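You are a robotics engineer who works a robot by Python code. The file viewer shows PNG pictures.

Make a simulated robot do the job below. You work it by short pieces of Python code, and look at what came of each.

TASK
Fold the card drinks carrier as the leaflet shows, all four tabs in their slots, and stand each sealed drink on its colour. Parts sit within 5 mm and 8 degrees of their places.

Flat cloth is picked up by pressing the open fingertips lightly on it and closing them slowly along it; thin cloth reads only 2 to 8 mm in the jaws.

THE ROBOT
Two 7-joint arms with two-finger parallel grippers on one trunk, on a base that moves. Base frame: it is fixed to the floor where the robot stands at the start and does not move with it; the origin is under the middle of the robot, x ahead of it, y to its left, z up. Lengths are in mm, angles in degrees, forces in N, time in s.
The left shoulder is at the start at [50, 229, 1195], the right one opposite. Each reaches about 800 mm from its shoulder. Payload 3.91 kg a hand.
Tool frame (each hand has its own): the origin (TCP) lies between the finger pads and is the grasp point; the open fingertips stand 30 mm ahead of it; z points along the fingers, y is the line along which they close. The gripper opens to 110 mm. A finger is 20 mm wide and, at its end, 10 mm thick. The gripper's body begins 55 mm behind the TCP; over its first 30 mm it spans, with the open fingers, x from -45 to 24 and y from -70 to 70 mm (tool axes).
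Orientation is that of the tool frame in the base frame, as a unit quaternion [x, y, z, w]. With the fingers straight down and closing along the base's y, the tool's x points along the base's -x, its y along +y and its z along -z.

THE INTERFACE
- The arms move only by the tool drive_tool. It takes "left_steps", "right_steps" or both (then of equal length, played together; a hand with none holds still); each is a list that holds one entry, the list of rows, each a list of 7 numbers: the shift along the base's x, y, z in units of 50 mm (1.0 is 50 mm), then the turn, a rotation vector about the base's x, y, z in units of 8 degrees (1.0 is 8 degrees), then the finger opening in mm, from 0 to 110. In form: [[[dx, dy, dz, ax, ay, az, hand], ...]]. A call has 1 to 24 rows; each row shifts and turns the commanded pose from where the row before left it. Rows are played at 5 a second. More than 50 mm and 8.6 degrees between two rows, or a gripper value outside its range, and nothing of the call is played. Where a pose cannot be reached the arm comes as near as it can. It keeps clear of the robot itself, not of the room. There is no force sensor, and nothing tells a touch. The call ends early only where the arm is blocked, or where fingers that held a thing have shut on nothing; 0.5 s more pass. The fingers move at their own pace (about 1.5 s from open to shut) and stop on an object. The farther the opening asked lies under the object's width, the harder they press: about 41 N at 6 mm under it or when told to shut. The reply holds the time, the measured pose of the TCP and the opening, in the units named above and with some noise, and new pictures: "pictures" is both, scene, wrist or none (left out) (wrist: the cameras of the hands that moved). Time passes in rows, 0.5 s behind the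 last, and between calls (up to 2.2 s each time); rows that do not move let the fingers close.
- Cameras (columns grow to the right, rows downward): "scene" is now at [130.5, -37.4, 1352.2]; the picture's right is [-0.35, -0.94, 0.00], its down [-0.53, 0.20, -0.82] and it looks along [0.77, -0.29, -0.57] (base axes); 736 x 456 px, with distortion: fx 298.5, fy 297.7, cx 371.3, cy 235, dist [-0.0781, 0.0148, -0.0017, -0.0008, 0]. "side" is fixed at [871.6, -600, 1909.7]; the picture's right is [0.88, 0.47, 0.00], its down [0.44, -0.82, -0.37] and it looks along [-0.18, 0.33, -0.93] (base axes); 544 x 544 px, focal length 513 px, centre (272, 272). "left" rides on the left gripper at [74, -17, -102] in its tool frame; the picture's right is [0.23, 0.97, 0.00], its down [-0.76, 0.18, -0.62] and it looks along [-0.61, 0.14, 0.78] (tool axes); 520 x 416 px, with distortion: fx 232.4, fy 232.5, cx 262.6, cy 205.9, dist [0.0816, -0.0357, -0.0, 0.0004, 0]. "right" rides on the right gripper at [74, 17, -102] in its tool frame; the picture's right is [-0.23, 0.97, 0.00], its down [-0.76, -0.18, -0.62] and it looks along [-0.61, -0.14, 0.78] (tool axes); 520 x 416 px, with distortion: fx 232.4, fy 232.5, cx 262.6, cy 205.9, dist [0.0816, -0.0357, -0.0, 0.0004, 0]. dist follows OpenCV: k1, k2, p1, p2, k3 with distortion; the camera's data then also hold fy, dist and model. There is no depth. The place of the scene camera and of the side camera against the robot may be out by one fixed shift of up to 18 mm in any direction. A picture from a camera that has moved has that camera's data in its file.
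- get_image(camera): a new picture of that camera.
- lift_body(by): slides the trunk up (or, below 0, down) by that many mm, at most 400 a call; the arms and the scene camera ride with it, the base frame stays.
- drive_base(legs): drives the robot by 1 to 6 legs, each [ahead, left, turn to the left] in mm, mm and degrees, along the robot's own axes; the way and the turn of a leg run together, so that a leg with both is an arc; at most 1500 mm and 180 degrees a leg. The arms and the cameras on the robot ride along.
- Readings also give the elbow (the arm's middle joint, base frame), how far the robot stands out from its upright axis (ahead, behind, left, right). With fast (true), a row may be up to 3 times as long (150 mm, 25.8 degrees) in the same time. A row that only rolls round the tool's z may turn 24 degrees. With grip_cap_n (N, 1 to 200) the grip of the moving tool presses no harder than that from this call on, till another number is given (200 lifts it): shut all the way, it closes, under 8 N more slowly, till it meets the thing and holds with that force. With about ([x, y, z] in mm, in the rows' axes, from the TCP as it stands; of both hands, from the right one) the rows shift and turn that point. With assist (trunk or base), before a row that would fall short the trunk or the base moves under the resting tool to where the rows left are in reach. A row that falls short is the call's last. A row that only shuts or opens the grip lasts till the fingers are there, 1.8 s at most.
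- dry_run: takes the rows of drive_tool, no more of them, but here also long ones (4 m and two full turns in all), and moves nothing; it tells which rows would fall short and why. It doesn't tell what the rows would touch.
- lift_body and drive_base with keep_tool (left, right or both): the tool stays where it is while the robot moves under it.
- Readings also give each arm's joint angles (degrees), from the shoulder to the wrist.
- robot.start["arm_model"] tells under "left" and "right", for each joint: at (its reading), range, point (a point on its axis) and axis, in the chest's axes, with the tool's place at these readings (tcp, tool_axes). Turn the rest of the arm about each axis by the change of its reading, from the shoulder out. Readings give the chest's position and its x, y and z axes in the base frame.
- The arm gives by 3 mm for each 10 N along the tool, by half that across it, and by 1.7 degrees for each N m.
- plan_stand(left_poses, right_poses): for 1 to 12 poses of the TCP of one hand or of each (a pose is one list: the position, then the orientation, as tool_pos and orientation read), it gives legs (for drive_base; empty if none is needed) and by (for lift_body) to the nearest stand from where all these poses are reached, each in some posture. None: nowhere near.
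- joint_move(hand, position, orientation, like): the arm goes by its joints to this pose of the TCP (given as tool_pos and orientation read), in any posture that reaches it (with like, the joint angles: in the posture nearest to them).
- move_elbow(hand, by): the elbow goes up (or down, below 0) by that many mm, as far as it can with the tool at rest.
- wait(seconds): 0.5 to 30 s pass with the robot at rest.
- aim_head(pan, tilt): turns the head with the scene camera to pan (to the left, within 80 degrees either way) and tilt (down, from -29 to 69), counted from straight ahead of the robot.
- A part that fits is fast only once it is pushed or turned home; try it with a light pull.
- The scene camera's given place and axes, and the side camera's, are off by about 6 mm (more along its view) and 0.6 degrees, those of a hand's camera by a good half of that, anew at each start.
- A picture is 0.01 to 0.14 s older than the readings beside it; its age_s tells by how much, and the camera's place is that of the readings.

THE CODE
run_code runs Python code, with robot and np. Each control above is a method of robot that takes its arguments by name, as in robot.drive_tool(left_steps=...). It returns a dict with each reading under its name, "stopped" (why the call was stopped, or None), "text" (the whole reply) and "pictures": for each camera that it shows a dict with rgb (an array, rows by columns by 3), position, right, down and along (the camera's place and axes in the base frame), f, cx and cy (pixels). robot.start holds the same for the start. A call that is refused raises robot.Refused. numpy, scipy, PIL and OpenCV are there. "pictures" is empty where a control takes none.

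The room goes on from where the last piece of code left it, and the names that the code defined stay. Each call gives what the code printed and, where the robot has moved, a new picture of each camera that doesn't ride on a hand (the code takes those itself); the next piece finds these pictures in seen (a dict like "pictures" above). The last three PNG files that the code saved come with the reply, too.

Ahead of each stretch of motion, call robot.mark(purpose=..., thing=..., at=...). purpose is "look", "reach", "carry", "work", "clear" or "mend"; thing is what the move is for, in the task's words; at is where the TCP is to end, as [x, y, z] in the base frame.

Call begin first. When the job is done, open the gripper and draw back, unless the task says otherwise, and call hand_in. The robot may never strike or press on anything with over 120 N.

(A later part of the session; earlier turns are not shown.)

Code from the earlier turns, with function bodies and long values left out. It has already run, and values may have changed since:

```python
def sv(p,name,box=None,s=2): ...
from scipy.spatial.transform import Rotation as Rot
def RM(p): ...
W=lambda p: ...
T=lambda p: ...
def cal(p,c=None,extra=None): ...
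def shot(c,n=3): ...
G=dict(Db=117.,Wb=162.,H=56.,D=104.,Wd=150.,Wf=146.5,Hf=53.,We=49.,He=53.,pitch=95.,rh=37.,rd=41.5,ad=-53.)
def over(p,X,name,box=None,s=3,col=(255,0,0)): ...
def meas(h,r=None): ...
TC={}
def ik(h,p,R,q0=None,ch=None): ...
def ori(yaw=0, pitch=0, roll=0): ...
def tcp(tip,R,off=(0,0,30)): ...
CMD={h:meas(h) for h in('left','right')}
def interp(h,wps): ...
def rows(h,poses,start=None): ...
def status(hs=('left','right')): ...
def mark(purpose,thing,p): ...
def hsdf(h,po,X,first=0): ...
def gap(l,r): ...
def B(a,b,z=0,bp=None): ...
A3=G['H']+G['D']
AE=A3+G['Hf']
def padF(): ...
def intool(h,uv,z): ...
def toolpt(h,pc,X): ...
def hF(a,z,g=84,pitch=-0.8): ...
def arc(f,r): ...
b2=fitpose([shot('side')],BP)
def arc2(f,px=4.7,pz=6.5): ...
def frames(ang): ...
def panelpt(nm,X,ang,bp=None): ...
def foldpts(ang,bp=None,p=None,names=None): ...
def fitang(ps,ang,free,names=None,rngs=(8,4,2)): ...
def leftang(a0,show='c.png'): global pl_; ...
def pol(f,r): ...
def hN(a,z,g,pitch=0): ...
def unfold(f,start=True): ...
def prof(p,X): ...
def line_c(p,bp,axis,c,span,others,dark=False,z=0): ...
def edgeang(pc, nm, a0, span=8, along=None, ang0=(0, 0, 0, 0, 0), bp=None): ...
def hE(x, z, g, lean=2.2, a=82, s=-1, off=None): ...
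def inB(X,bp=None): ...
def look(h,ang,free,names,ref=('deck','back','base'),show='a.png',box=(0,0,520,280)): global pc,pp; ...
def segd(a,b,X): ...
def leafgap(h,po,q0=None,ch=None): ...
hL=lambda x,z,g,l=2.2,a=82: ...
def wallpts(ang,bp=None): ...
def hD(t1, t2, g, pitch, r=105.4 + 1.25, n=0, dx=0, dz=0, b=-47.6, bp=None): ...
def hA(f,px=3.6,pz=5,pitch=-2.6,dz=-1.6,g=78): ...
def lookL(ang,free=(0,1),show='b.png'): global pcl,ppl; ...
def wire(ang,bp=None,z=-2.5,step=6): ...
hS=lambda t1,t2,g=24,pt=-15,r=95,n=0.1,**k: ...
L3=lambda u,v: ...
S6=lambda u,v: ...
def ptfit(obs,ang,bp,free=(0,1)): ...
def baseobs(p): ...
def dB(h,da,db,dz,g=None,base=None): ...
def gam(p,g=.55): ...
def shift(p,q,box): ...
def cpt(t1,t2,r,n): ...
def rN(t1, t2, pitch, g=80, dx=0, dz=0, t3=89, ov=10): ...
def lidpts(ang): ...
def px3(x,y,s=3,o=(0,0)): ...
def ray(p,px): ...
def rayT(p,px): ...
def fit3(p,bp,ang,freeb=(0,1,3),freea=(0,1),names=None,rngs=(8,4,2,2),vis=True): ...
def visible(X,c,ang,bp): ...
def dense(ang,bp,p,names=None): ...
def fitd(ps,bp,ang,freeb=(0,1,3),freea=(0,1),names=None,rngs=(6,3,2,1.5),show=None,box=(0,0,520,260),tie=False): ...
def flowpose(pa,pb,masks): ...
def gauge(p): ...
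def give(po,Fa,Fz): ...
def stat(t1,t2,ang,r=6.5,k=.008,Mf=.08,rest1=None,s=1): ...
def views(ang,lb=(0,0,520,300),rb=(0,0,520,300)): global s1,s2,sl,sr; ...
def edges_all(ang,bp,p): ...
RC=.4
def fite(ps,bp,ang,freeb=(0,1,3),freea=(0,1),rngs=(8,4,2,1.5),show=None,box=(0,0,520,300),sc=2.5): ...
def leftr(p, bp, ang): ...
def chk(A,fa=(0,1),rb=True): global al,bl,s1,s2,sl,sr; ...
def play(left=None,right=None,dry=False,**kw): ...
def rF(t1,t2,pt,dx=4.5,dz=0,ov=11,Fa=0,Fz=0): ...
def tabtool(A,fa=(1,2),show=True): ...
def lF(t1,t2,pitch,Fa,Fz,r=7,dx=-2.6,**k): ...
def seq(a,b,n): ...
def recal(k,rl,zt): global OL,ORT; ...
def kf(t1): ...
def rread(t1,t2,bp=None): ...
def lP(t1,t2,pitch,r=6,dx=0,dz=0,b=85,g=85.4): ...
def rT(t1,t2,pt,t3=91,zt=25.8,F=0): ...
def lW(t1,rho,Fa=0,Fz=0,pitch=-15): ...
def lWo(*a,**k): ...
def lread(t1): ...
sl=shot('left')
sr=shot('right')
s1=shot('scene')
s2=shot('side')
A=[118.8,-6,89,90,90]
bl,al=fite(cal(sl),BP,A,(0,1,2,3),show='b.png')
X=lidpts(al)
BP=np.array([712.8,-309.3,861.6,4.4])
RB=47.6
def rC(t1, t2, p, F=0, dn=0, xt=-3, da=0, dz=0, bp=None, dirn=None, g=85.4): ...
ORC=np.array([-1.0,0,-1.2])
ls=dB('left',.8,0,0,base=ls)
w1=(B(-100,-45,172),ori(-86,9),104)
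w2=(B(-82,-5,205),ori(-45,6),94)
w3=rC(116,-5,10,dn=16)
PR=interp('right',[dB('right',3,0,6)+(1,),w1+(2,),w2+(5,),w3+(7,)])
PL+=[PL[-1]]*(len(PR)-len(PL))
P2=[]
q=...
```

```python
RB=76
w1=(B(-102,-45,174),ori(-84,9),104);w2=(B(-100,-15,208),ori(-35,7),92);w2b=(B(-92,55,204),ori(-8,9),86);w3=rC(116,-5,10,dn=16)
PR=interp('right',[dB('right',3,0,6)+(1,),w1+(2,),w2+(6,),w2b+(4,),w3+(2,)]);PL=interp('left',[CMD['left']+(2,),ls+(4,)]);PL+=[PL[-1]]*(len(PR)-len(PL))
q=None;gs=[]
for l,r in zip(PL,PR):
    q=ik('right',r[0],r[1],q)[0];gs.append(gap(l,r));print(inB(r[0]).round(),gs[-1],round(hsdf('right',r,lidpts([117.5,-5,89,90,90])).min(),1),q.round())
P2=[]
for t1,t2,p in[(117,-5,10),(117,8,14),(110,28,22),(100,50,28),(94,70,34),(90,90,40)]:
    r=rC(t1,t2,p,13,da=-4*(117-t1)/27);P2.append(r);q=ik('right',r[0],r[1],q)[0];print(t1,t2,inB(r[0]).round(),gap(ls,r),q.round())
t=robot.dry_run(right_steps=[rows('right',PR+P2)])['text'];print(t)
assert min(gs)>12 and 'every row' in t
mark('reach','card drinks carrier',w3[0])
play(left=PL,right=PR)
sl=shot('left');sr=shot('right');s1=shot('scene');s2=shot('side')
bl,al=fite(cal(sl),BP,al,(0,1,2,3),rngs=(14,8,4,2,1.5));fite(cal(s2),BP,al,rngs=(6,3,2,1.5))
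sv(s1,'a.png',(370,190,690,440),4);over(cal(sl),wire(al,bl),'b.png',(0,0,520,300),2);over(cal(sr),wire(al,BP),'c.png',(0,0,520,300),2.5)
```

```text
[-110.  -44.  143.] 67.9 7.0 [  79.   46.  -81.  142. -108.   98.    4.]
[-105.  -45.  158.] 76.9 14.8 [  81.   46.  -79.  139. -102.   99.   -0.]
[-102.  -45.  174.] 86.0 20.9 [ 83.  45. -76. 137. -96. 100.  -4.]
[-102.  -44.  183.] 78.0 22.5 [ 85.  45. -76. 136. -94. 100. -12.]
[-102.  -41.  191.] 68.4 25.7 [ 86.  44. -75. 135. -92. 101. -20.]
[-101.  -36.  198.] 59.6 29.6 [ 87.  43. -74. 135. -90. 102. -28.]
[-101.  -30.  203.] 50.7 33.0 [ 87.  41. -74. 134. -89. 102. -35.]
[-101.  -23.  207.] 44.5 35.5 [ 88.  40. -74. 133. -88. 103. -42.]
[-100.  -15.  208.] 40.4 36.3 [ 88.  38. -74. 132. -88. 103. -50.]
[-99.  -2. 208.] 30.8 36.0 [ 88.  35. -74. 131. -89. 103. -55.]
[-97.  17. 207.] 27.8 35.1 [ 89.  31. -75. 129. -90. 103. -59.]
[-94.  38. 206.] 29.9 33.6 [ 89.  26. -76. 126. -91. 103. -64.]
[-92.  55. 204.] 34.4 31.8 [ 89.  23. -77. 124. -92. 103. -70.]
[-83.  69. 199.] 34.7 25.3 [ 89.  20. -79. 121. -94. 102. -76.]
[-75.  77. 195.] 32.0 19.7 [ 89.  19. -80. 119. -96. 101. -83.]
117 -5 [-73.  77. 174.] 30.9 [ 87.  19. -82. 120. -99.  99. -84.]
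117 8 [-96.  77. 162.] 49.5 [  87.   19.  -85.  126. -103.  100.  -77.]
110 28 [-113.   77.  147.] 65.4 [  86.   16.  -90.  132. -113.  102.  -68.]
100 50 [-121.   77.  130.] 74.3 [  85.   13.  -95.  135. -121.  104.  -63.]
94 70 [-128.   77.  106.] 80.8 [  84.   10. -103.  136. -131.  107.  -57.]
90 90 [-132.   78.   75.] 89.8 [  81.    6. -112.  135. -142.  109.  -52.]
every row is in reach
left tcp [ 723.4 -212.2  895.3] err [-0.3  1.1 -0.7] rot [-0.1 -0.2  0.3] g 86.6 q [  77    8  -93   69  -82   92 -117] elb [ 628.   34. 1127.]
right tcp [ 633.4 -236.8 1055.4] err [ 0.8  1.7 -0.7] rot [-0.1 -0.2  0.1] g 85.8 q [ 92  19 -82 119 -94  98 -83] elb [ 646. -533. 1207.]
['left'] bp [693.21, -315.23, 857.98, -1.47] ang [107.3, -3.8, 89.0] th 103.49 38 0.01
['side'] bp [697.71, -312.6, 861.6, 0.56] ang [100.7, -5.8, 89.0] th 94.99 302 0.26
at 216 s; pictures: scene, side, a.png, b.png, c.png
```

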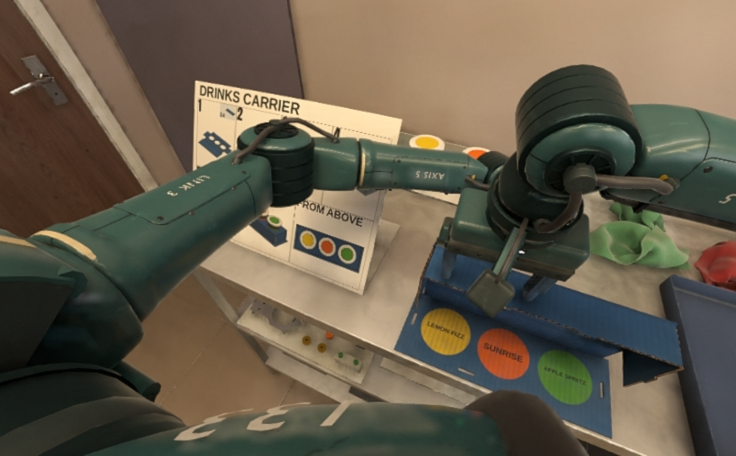

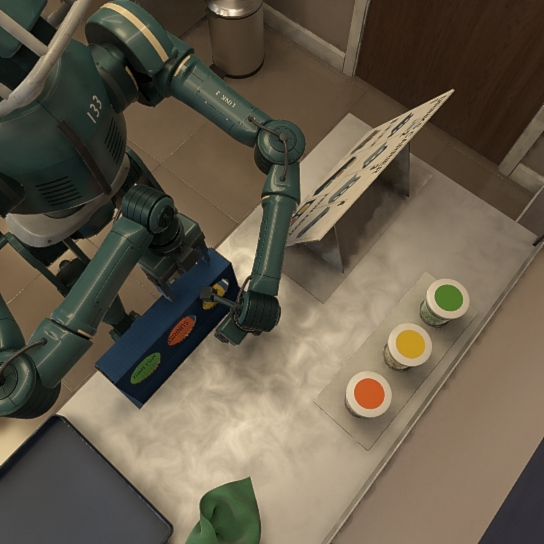

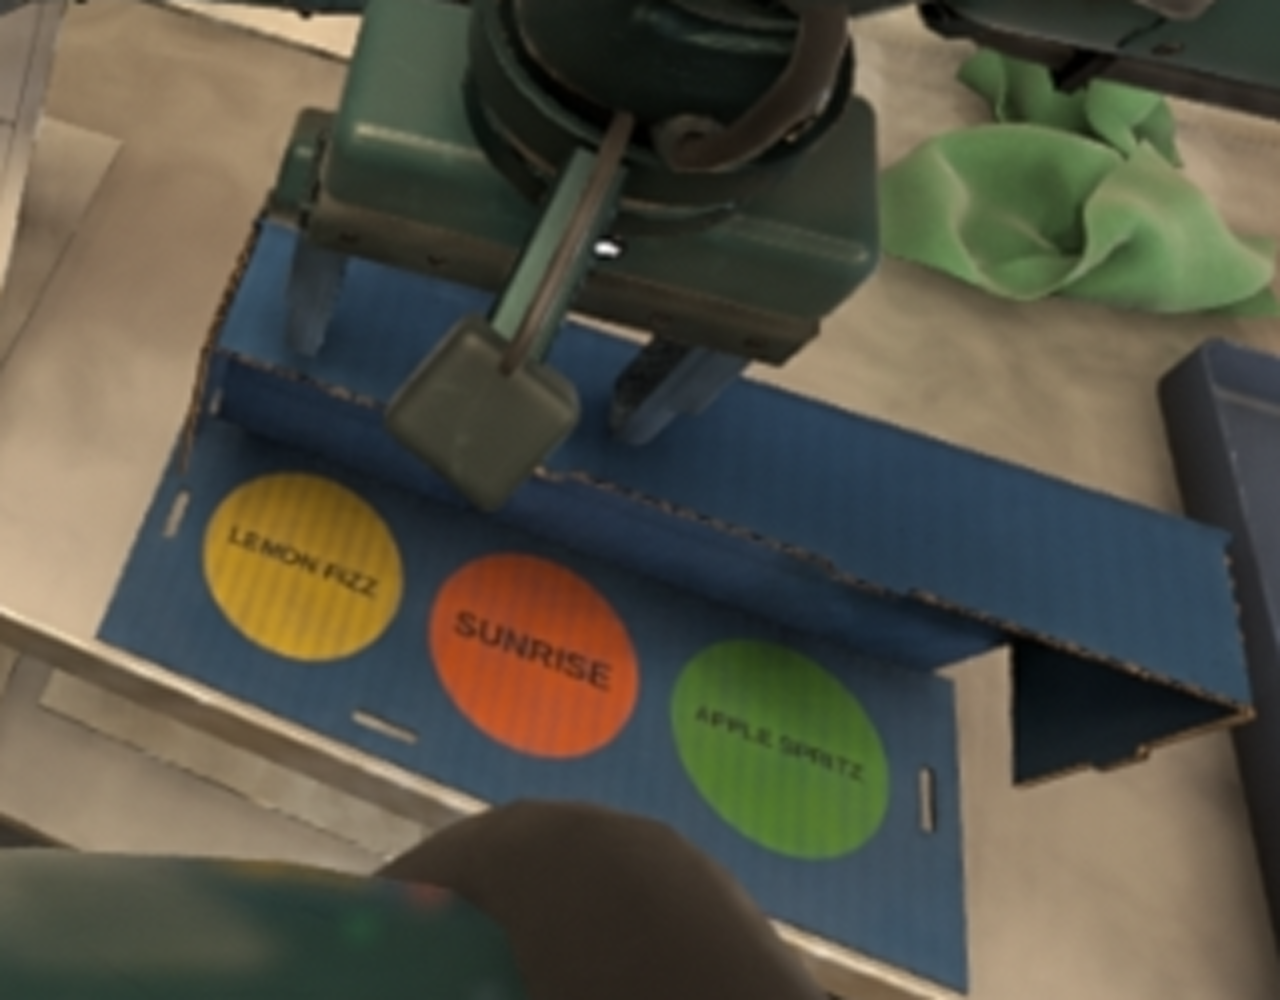

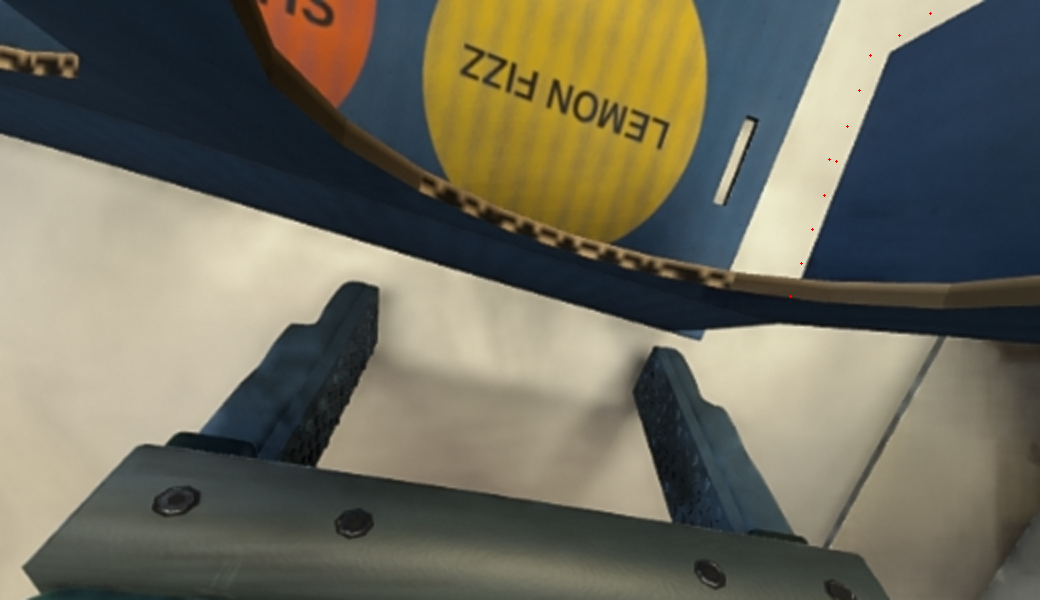

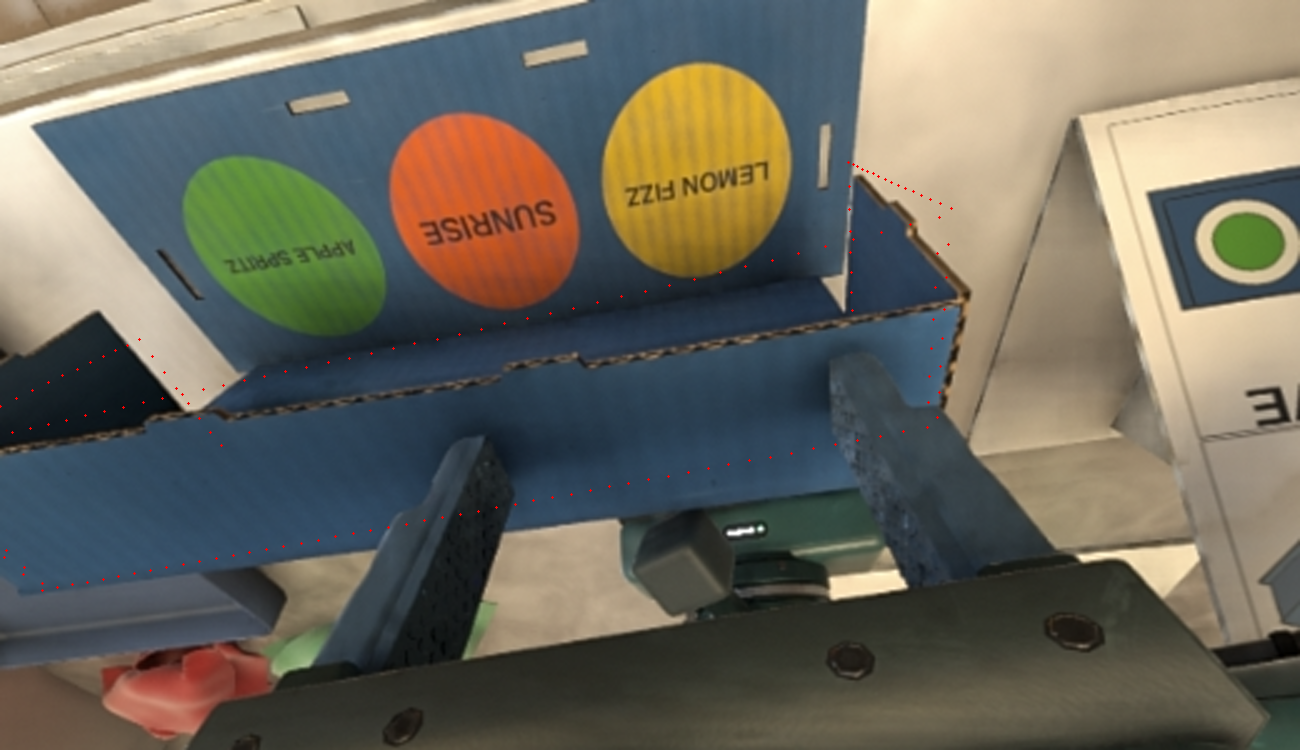

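```python
BP=np.array([697.7,-312.6,861.6,.56]);A=[100.7,-5.8,89,90,90]
bl,al=fite(cal(sl),BP,A,(0,1,2,3));br,ar=fite(cal(sr),BP,A,(0,1,2,3),(),show='a.png');bs,_=fite(cal(s1),BP,A,(0,1,3),(),rngs=(4,2,1.5))
print('left cam gap',hsdf('left',meas('left'),lidpts(A),4).min(),'right',hsdf('right',meas('right'),lidpts(A)).min())
# flap angles from hand-picked corners
ac=G['H']+G['D']/2;R25=lambda x,y:np.array(px3(x,y,2.5));S4=lambda x,y:np.array(px3(x,y,4,(370,190)));L2=lambda x,y:np.array(px3(x,y,2))
over(cal(sr),wire(A,br,z=-1.25,step=3),'b.png',(0,40,420,260),3.6);over(cal(s1),wire(A,bs,z=-1.25,step=3),'c.png',(400,230,700,410),5)
YH=.56
p,R,g=CMD['left'];piv=p+R.apply([9.5,-48,33]);Q=Rot.from_euler('z',.56-4.4,degrees=True);ls=(piv+Q.apply(p-piv)+[3,0,0],Q*R,g)
print('stop',[inB(ls[0]+ls[1].apply([9.2,y,31.5])).round(1).tolist() for y in(-48,48)],leafgap('left',ls))
RB=78
for p in(-10,-6,-3): r=rC(100.7,-5.8,p);print(p,gap(ls,r),gap(CMD['left'],r),inB(r[0]))
```

```text
['left'] bp [696.8, -313.34, 858.44, 0.53] ang [100.3, -4.9, 89.0] th 95.39 98 0.3
['right'] bp [699.24, -312.25, 860.83, 0.62] ang [100.7, -5.8, 89.0] th 94.9 259 0.23
['scene'] bp [698.4, -310.65, 861.6, 0.57] ang [100.7, -5.8, 89.0] th 94.9 254 0.26
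left cam gap -3.689227356327592 right 8.048113072241472
stop [[13.0, 50.5, 7.0], [13.5, 146.5, 9.6]] {'e': 0.0, 'fore': 73, 'hand': 99, 'q': [78.0, 6.0, -94.0, 66.0, -82.0, 93.0, -122.0], 'el': [627.0, 22.0, 1126.0]}
-10 20.3 14.3 [-17.2  78.  191. ]
-6 23.4 21.1 [-19.6  78.  191.2]
-3 23.4 21.7 [-21.4  78.  191.1]
at 216 s; pictures: a.png, b.png, c.png
```

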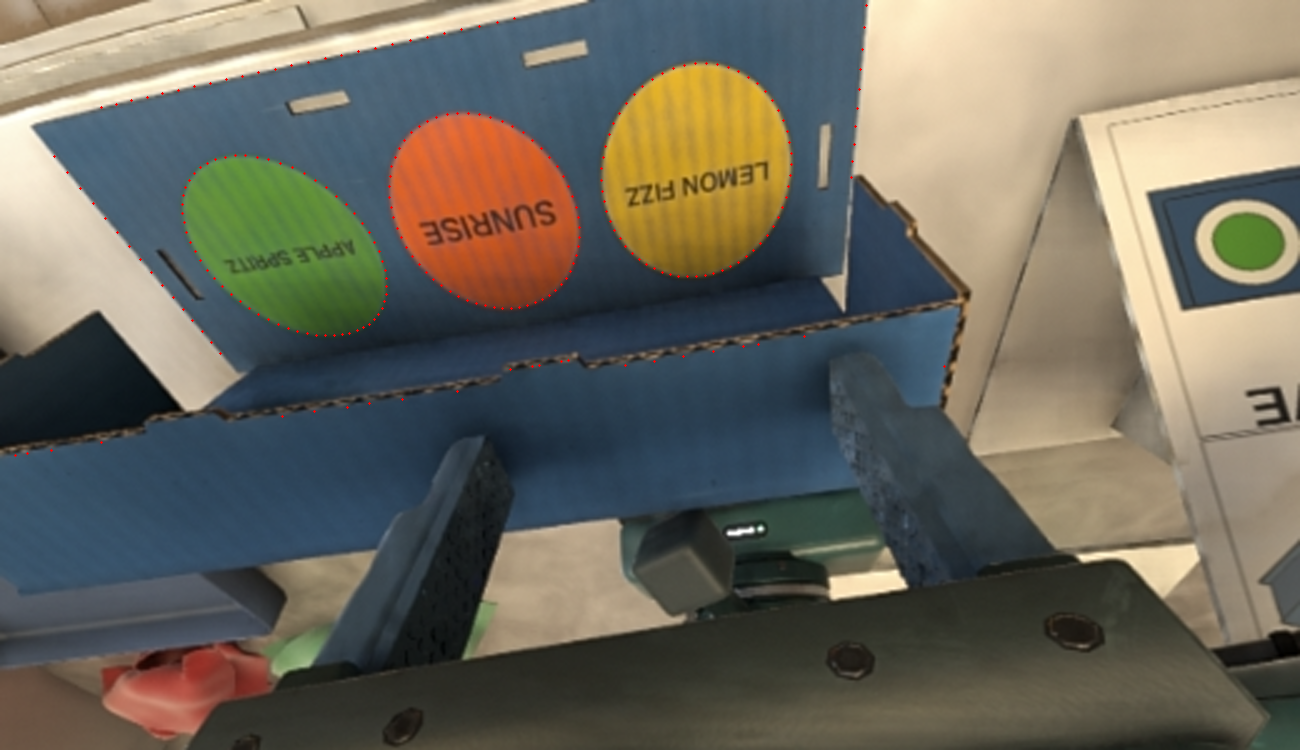

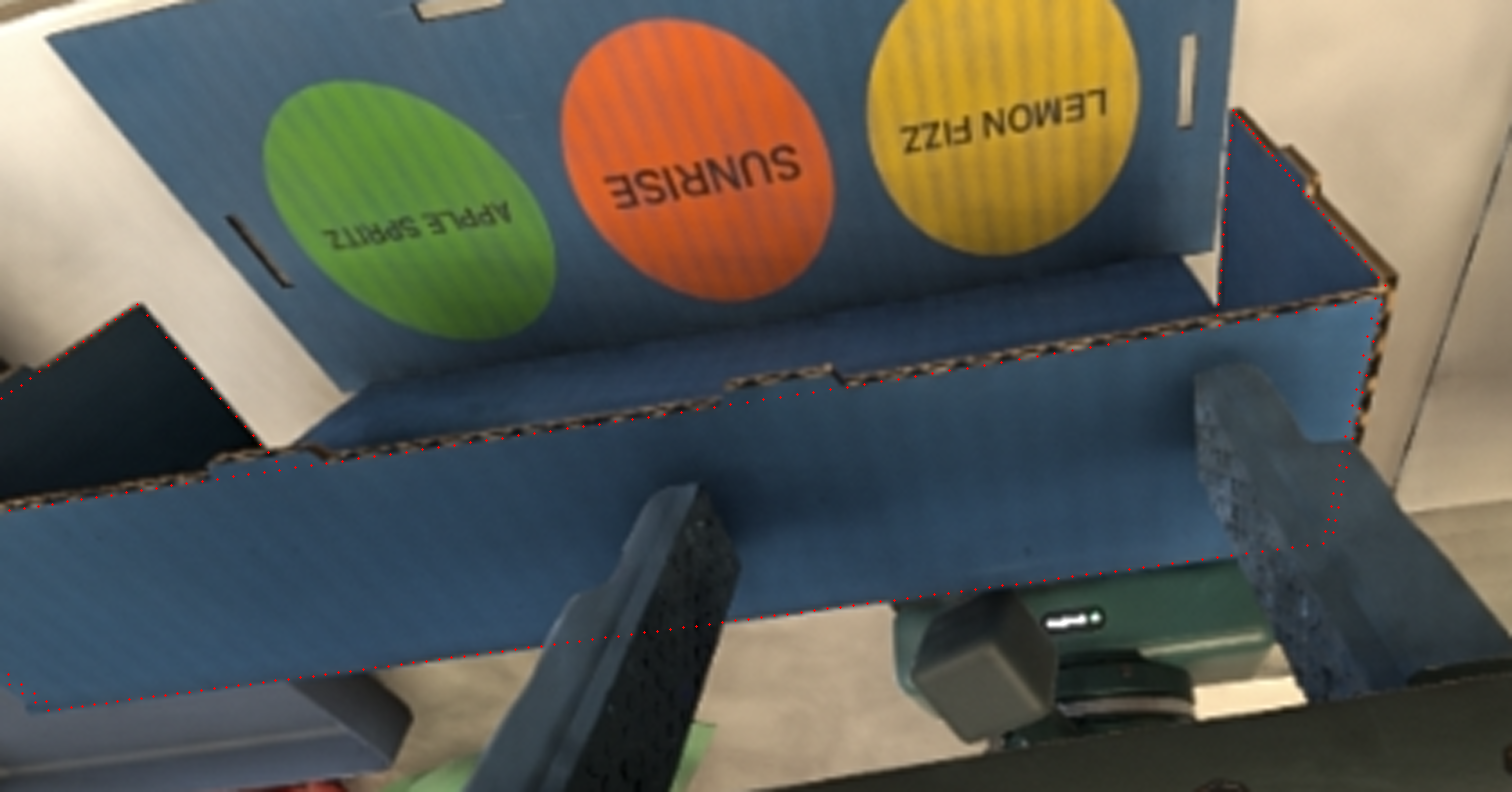

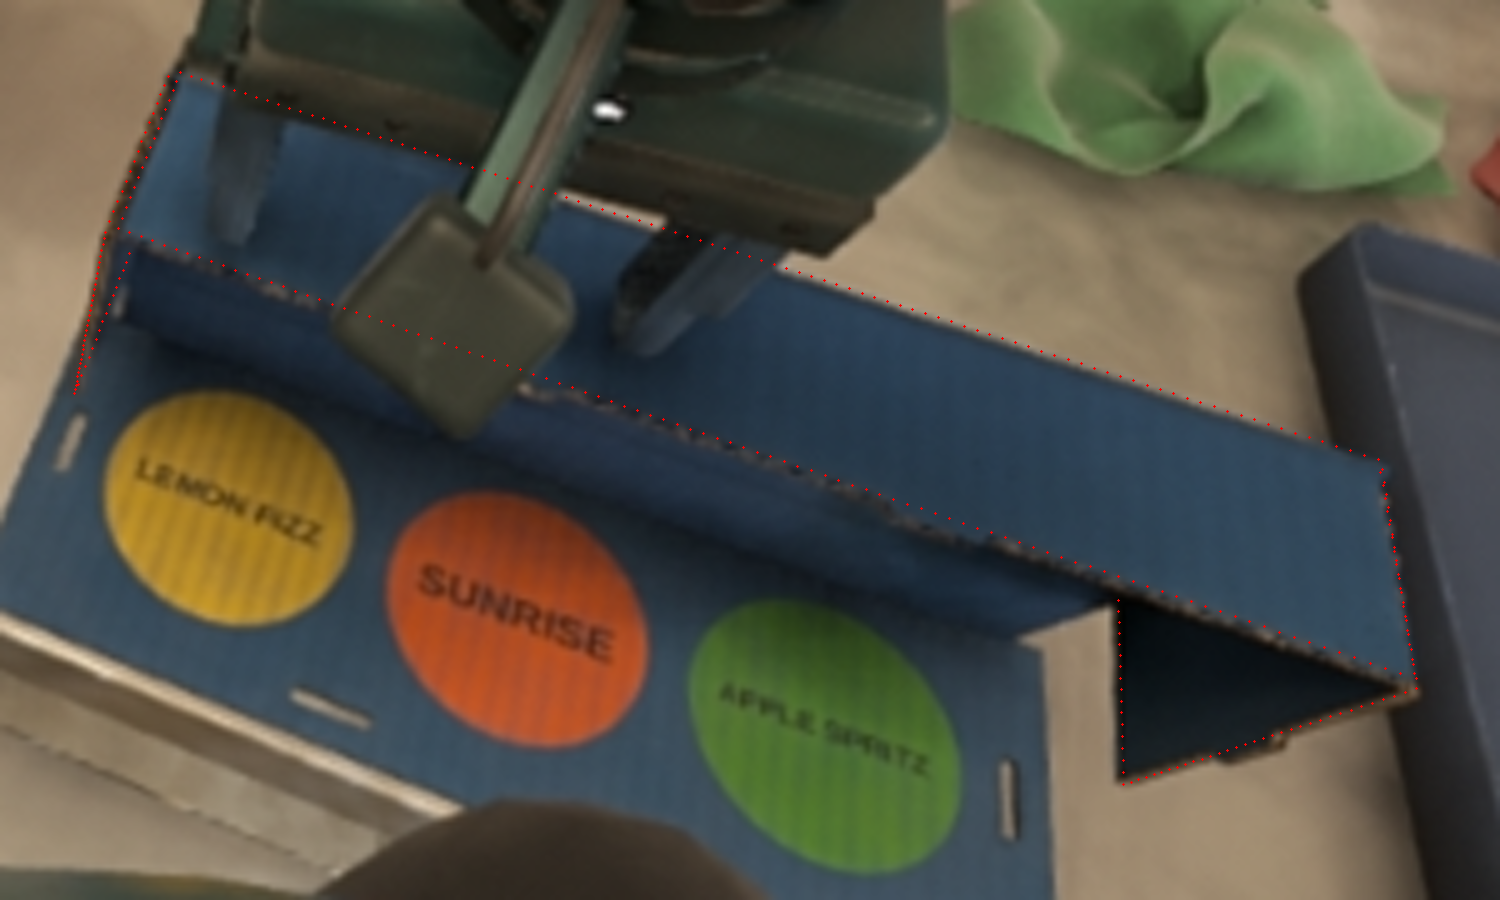

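```python
ORC=np.array([1.0,0,-1.6])
ls=(ls[0],ori(.56,-21),ls[2])
PR=interp('right',[rC(100.7,-5.8,-2,dn=13,da=-8)+(3,),rC(100.7,-5.8,-5,dn=5)+(2,)]);PL=interp('left',[ls+(3,)]);PL+=[PL[-1]]*2
print([(gap(l,r),round(hsdf('right',r,lidpts(A)).min(),1)) for l,r in zip(PL,PR)],[inB(ls[0]+ls[1].apply([9.2,y,31.5])).round(1).tolist() for y in(-48,48)])
mark('reach','card drinks carrier',PR[-1][0])
play(left=PL,right=PR)
def chk2(A,bp=None,rng_=(10,6,3,2,1.5)):
    global sl,sr,s1,s2,bl,al,br,bs,b2,a2
    bp=BP if bp is None else bp
    sl=shot('left');sr=shot('right');s1=shot('scene');s2=shot('side')
    b2,a2=fite(cal(s2),bp,A,rngs=(6,3,2,1.5));bl,al=fite(cal(sl),b2,a2,(0,1,2,3),rngs=rng_);br,_=fite(cal(sr),b2,al,(0,1,2,3),())
    pk=cal(sr);t=cal(TC['right'])
    print('crease3 in tool',[(t['position']+((W(panelpt('deck',[[A3,b,-1.25]],al,br))[0]-pk['position'])@RM(pk).T)@RM(t)).round(1).tolist() for b in(RB-48,RB+48)])
    p,R,g=meas('left');print('stop',[inB(p+R.apply([9.2,y,31.5]),bl).round(1).tolist() for y in(-48,48)])
    over(cal(s1),wire(al,b2+[.7,1.9,0,0]),'a.png',(370,190,690,440),3);over(cal(sl),wire(al,bl),'b.png',(0,0,520,260),2);over(cal(sr),wire(al,br),'c.png',(0,0,520,280),3)
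chk2(A)
```

```text
[(30.7, np.float64(11.1)), (26.9, np.float64(14.6)), (26.5, np.float64(15.5)), (26.5, np.float64(11.7)), (26.5, np.float64(7.8))] [[13.2, 49.8, 8.1], [13.3, 145.8, 8.5]]
left tcp [ 730.9 -214.3  895.8] err [ 1.1  0.4 -0.2] rot [ 0.3 -0.1  0. ] g 86.6 q [  77    7  -93   67  -82   92 -122] elb [ 626.   25. 1123.]
right tcp [ 678.3 -233.5 1057.6] err [-0.9  1.3  0.3] rot [-0.1 -0.   0.1] g 85.8 q [ 89  18 -80 100 -84 100 -95] elb [ 647. -525. 1196.]
['side'] bp [693.93, -312.23, 861.6, 0.68] ang [96.2, -3.4, 89.0] th 92.72 248 0.24
['left'] bp [695.14, -313.25, 860.1, 0.47] ang [97.9, -4.1, 89.0] th 93.79 82 0.29
['right'] bp [696.34, -312.94, 859.65, 0.98] ang [97.9, -4.1, 89.0] th 93.79 167 0.22
crease3 in tool [[-6.0, -49.3, 38.7], [-5.6, 46.7, 38.7]]
stop [[16.8, 50.9, 9.1], [16.7, 146.9, 10.0]]
at 217 s; pictures: scene, side, a.png, b.png, c.png
```

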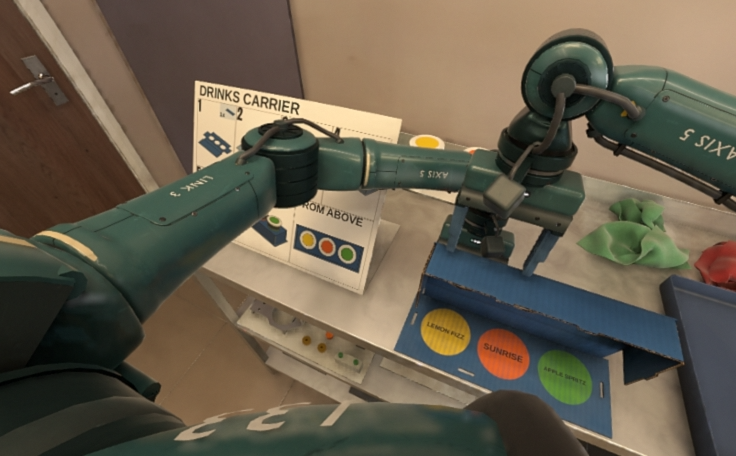

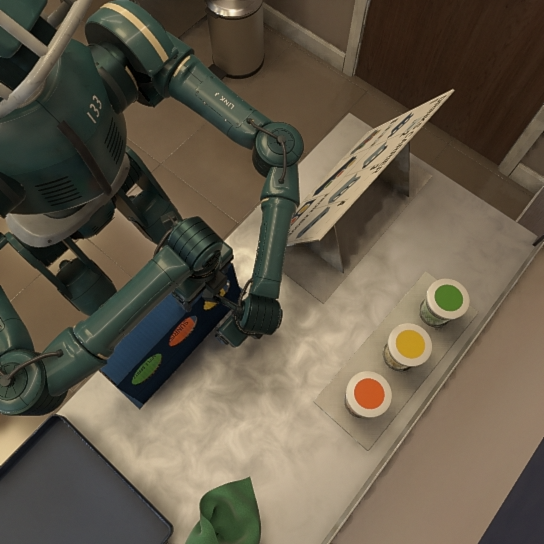

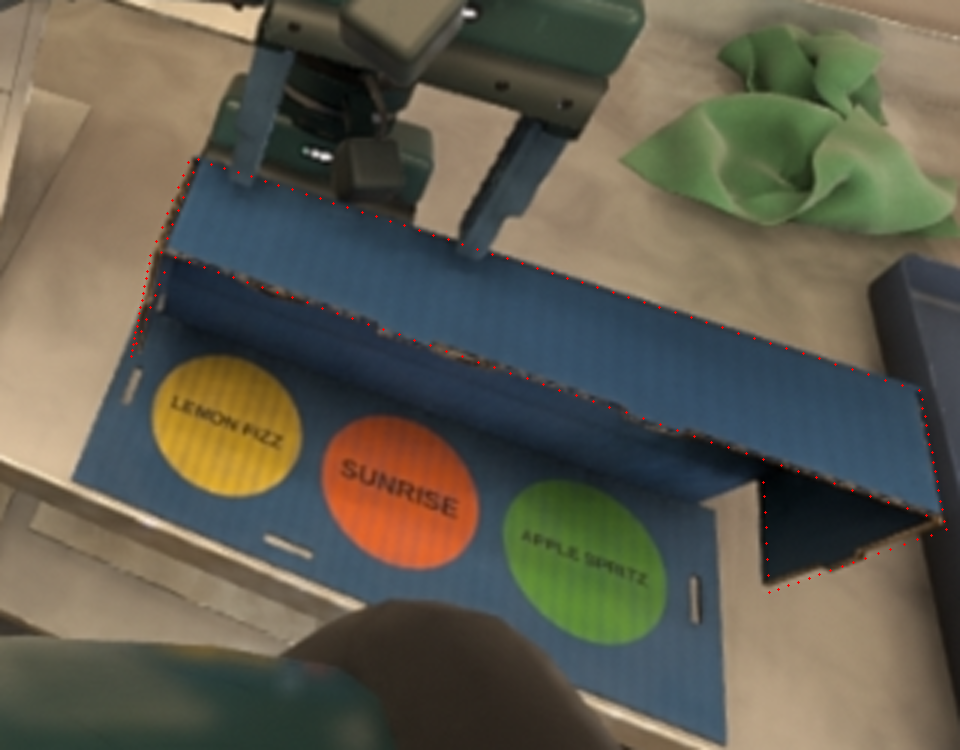

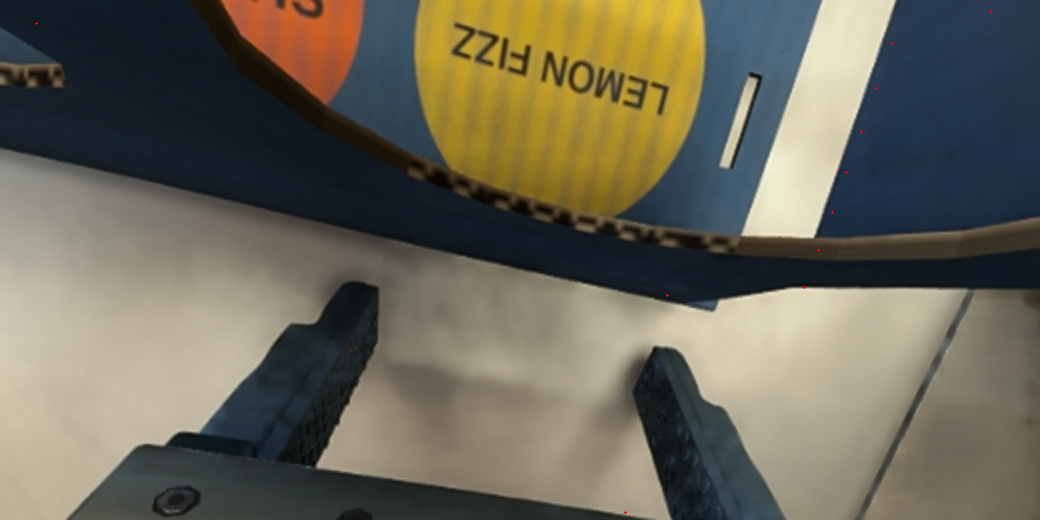

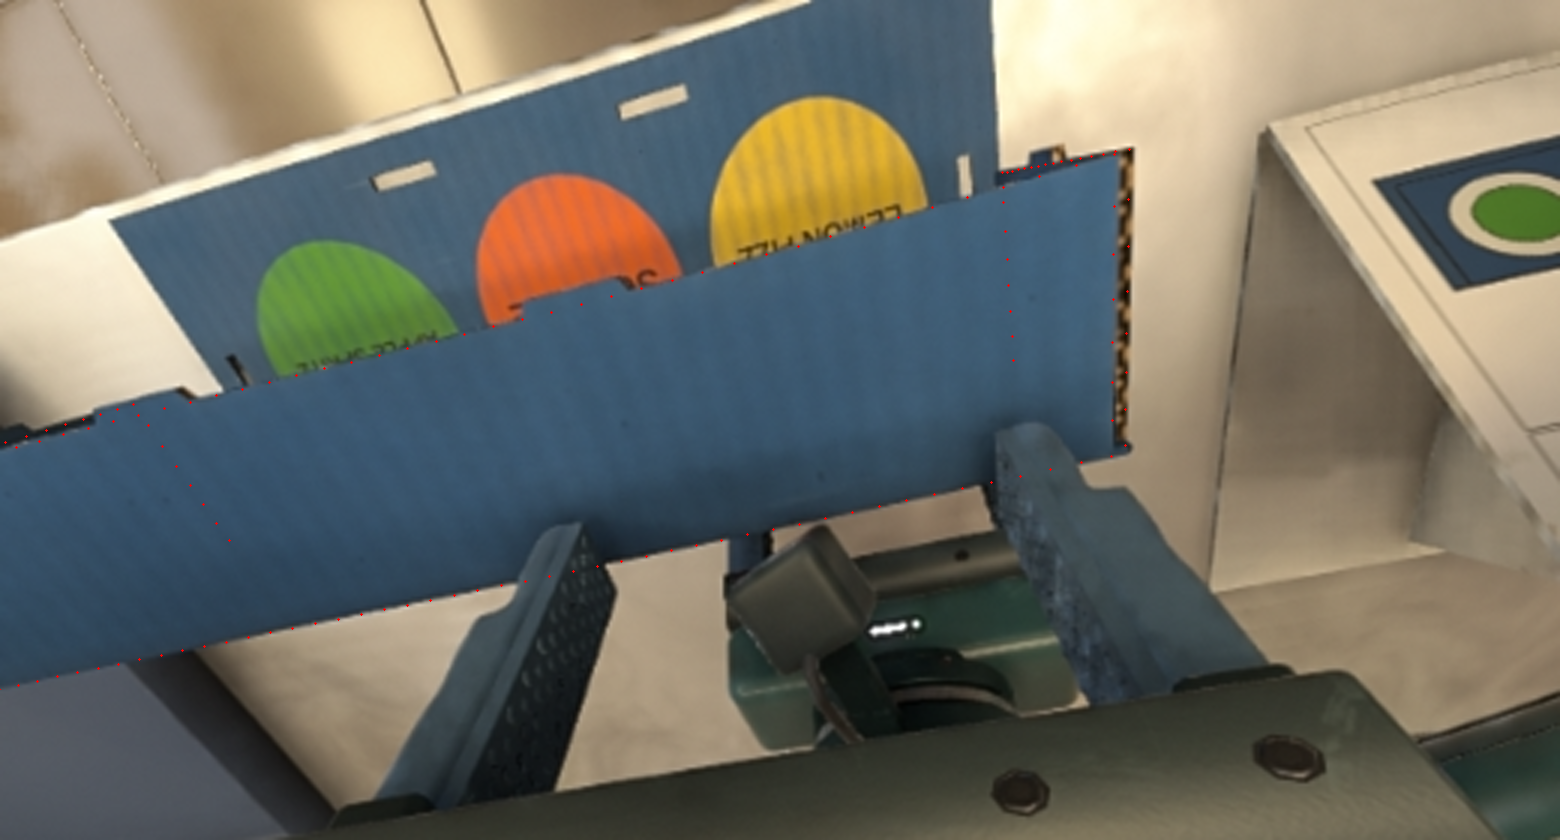

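```python
ORC=np.zeros(3);ORC=CMD['right'][0]-rC(98.3,-4.5,-5,xt=-5.8,dn=5.9)[0];print(ORC)
BF=BP+[11.7,0,0,0]
wp=[rC(98.3,-4.5,-5,0,dn=1,xt=-2.5)+(2,),rC(98.5,-2,-4,9,xt=-2.5)+(2,),rC(97,14,4,11,xt=-2.5)+(3,),rC(92,31,13,14,xt=-2.5)+(3,),rC(97,44,23,14,xt=-2.5,bp=BF)+(5,)]
PR=interp('right',wp)
def inv2(po,bp,xt=-2.5):
    x,_,z=inB(po[0]+po[1].apply([xt,0,34.4])-ORC,bp);d=np.hypot(x,z+1.25);return round(d,1),round(np.degrees(np.arctan2(z+1.25,x)),1)
print([inv2(r,BP) for r in PR],min(gap(CMD['left'],r) for r in PR))
assert np.abs(ORC).max()<4
mark('work','card drinks carrier',PR[-1][0])
play(right=PR)
chk2([97,44,89.3,90,90],BF)
```

```text
[-0.6 -0.  -3.3]
[(np.float64(164.6), np.float64(95.7)), (np.float64(161.3), np.float64(95.3)), (np.float64(159.4), np.float64(95.9)), (np.float64(157.7), np.float64(97.2)), (np.float64(156.5), np.float64(99.5)), (np.float64(156.3), np.float64(103.1)), (np.float64(156.1), np.float64(106.3)), (np.float64(154.8), np.float64(108.5)), (np.float64(153.0), np.float64(110.6)), (np.float64(151.0), np.float64(112.5)), (np.float64(148.4), np.float64(114.9)), (np.float64(145.2), np.float64(117.6)), (np.float64(142.2), np.float64(120.2)), (np.float64(140.1), np.float64(122.0)), (np.float64(139.2), np.float64(122.4))] 23.9
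right tcp [ 603.8 -233.8 1008.6] err [-2.3  1.7  3.3] rot [0.4 0.3 0.1] g 86.2 q [  90   15  -92  130 -112   99  -65] elb [ 649. -510. 1190.]
['side'] bp [719.02, -311.51, 861.6, 0.8] ang [111.9, 29.6, 89.3] th 141.48 310 0.24
['left'] bp [720.12, -310.6, 862.4, 1.8] ang [115.5, 23.1, 89.3] th 138.56 57 0.25
['right'] bp [709.52, -312.45, 877.5, 0.94] ang [115.5, 23.1, 89.3] th 138.56 69 0.0
crease3 in tool [[2.1, -48.8, 13.3], [2.5, 47.2, 13.1]]
stop [[-5.9, 48.5, 9.4], [-4.4, 144.4, 10.1]]
at 221 s; pictures: scene, side, a.png, b.png, c.png
```

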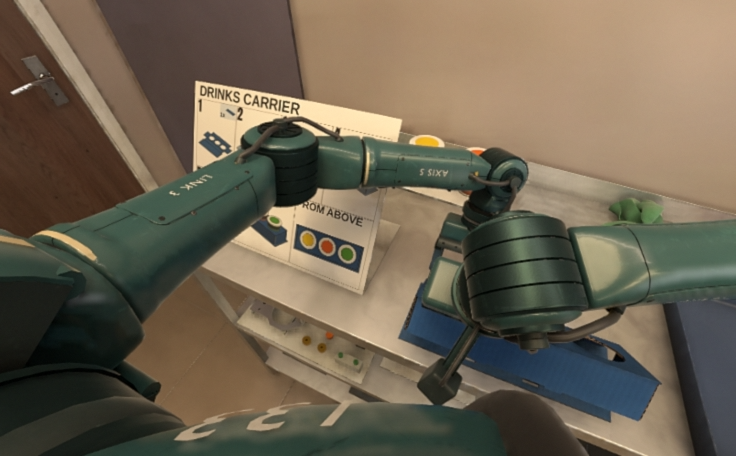

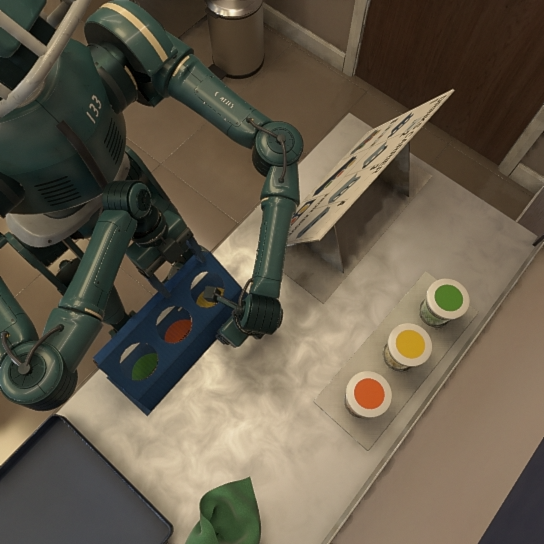

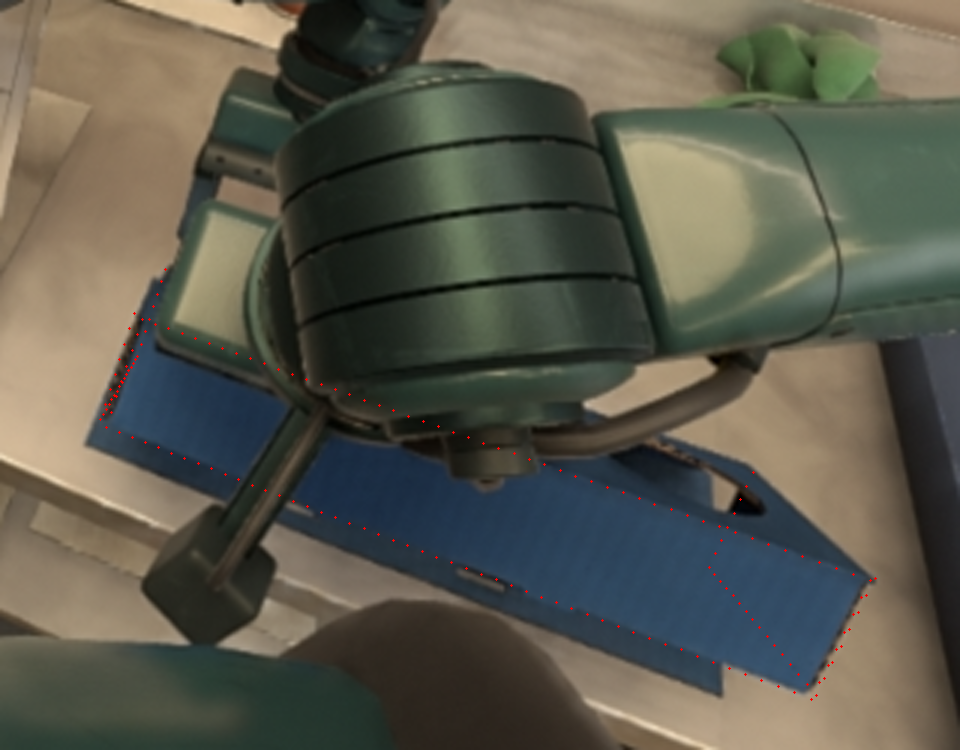

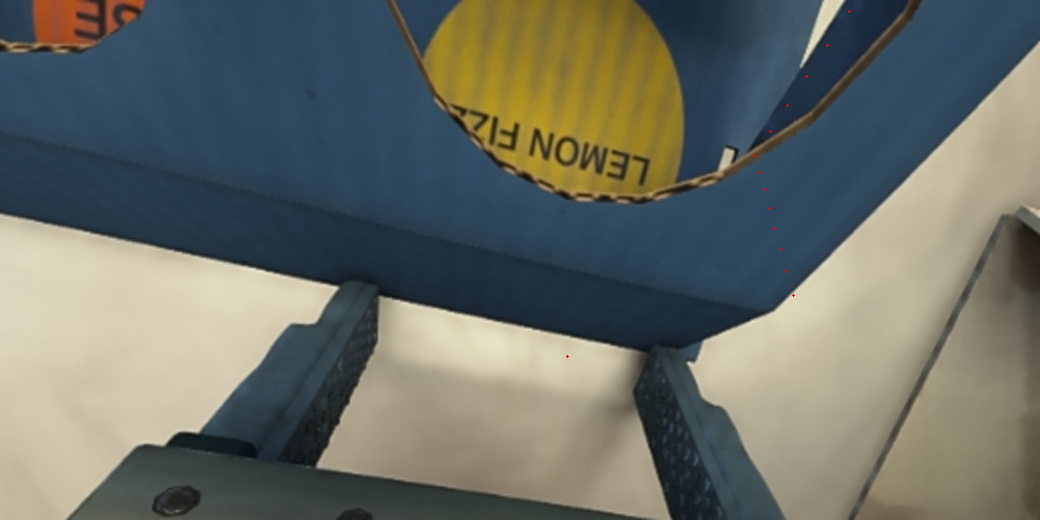

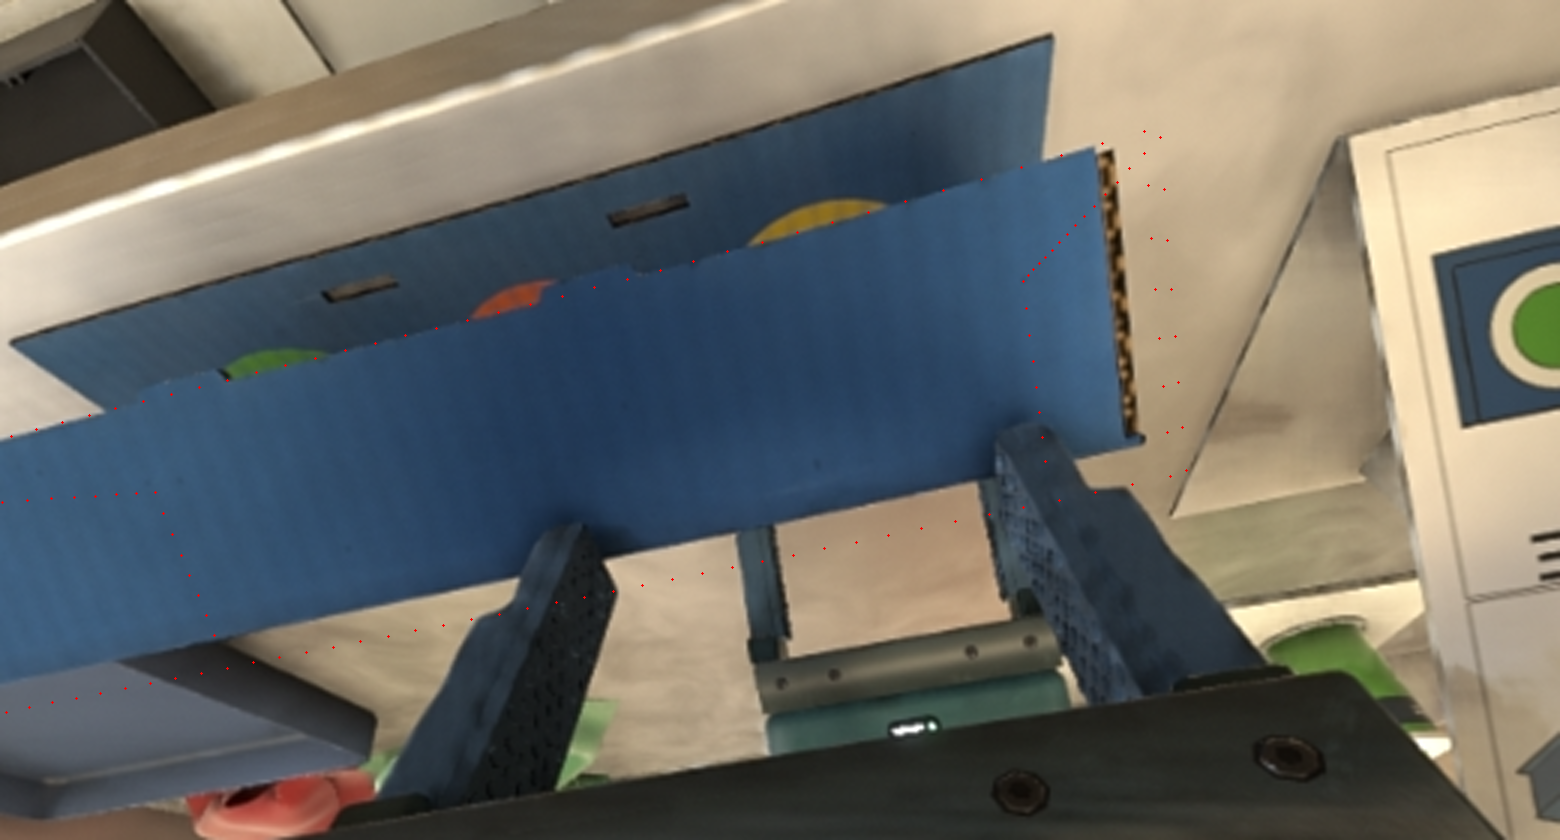

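```python
_ea=edges_all
def edges_all(ang,bp,p):
    X,X2=_ea(ang,bp,p);o=[(X,X2)];c=T(p['position'])
    for nm,a_,n in(('deck',A3,70),('base',0,50)):
        A=panelpt(nm,[[a_,b,-1.25] for b in np.linspace(-145,145,n)],ang,bp)
        for sg in(1,-1):
            t=np.tile(sg*(A[1]-A[0])/np.linalg.norm(A[1]-A[0]),(n,1));nn=np.cross(t,c-A);nn/=np.linalg.norm(nn,axis=1)[:,None];o.append((W(A+RC*nn),W(A+RC*nn+t)))
    return np.vstack([a for a,b in o]),np.vstack([b for a,b in o])
RC=.8
A=[111.9,29.6,89.3,90,90];BP=np.array([719,-311.8,861.6,.8])
b2,a2=fite(cal(s2),BP,A,rngs=(3,2,1.5));bl,al=fite(cal(sl),BP,A,(0,1,2,3),show='b.png');fite(cal(s1),BP,A,rngs=(4,2,1.5))
def slotobs(pts,s=3):
    # hand-picked: base corners R,L ; front flap corner L ; crease 3 end L
    X=[('base',(-G['Db'],-G['Wb'],0)),('base',(-G['Db'],G['Wb'],0)),('front',(AE,G['Wf'],-2.5)),('front',(A3,G['Wf'],-2.5))]
    return [(nm,x,np.array(px3(*q,s))) for (nm,x),q in zip(X,pts) if q]
br,ar=fite(cal(sr),BP,A,(0,1,2,3),(0,1),show='c.png',box=(0,0,520,280),sc=3)
def c3tool(a,b):
    pk=cal(sr);t=cal(TC['right'])
    print('crease3 in tool',[(t['position']+((W(panelpt('deck',[[A3,y,-1.25]],a,b))[0]-pk['position'])@RM(pk).T)@RM(t)).round(1).tolist() for y in(RB-48,RB+48)])
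c3tool(ar,br);status()
p,R,g=meas('left');print('stop',[inB(p+R.apply([9.2,y,31.5]),bl).round(1).tolist() for y in(-48,48)])
```

```text
['side'] bp [718.93, -311.6, 861.6, 0.78] ang [111.8, 29.8, 89.3] th 141.62 342 0.24
['left'] bp [717.13, -311.77, 859.87, 0.85] ang [112.7, 26.6, 89.3] th 139.26 99 0.14
['scene'] bp [718.6, -309.1, 861.6, 0.61] ang [113.0, 26.3, 89.3] th 139.27 152 0.24
['right'] bp [717.28, -312.34, 862.0, 0.94] ang [109.5, 31.4, 89.3] th 140.93 134 0.04
crease3 in tool [[-0.9, -48.8, 32.6], [-0.5, 47.2, 32.3]]
left tcp [ 731.5 -214.2  898.5] err [1.7 0.4 2.5] rot [ 0.2 -0.7  0.4] g 86.6 q [  78    7  -93   67  -82   92 -122] elb [ 624.   30. 1123.]
right tcp [ 603.8 -233.8 1008.6] err [-2.3  1.7  3.3] rot [0.4 0.3 0.1] g 86.2 q [  90   15  -92  130 -112   99  -65] elb [ 649. -510. 1190.]
stop [[-3.7, 49.5, 11.9], [-3.8, 145.5, 12.6]]
at 221 s; pictures: b.png, c.png
```

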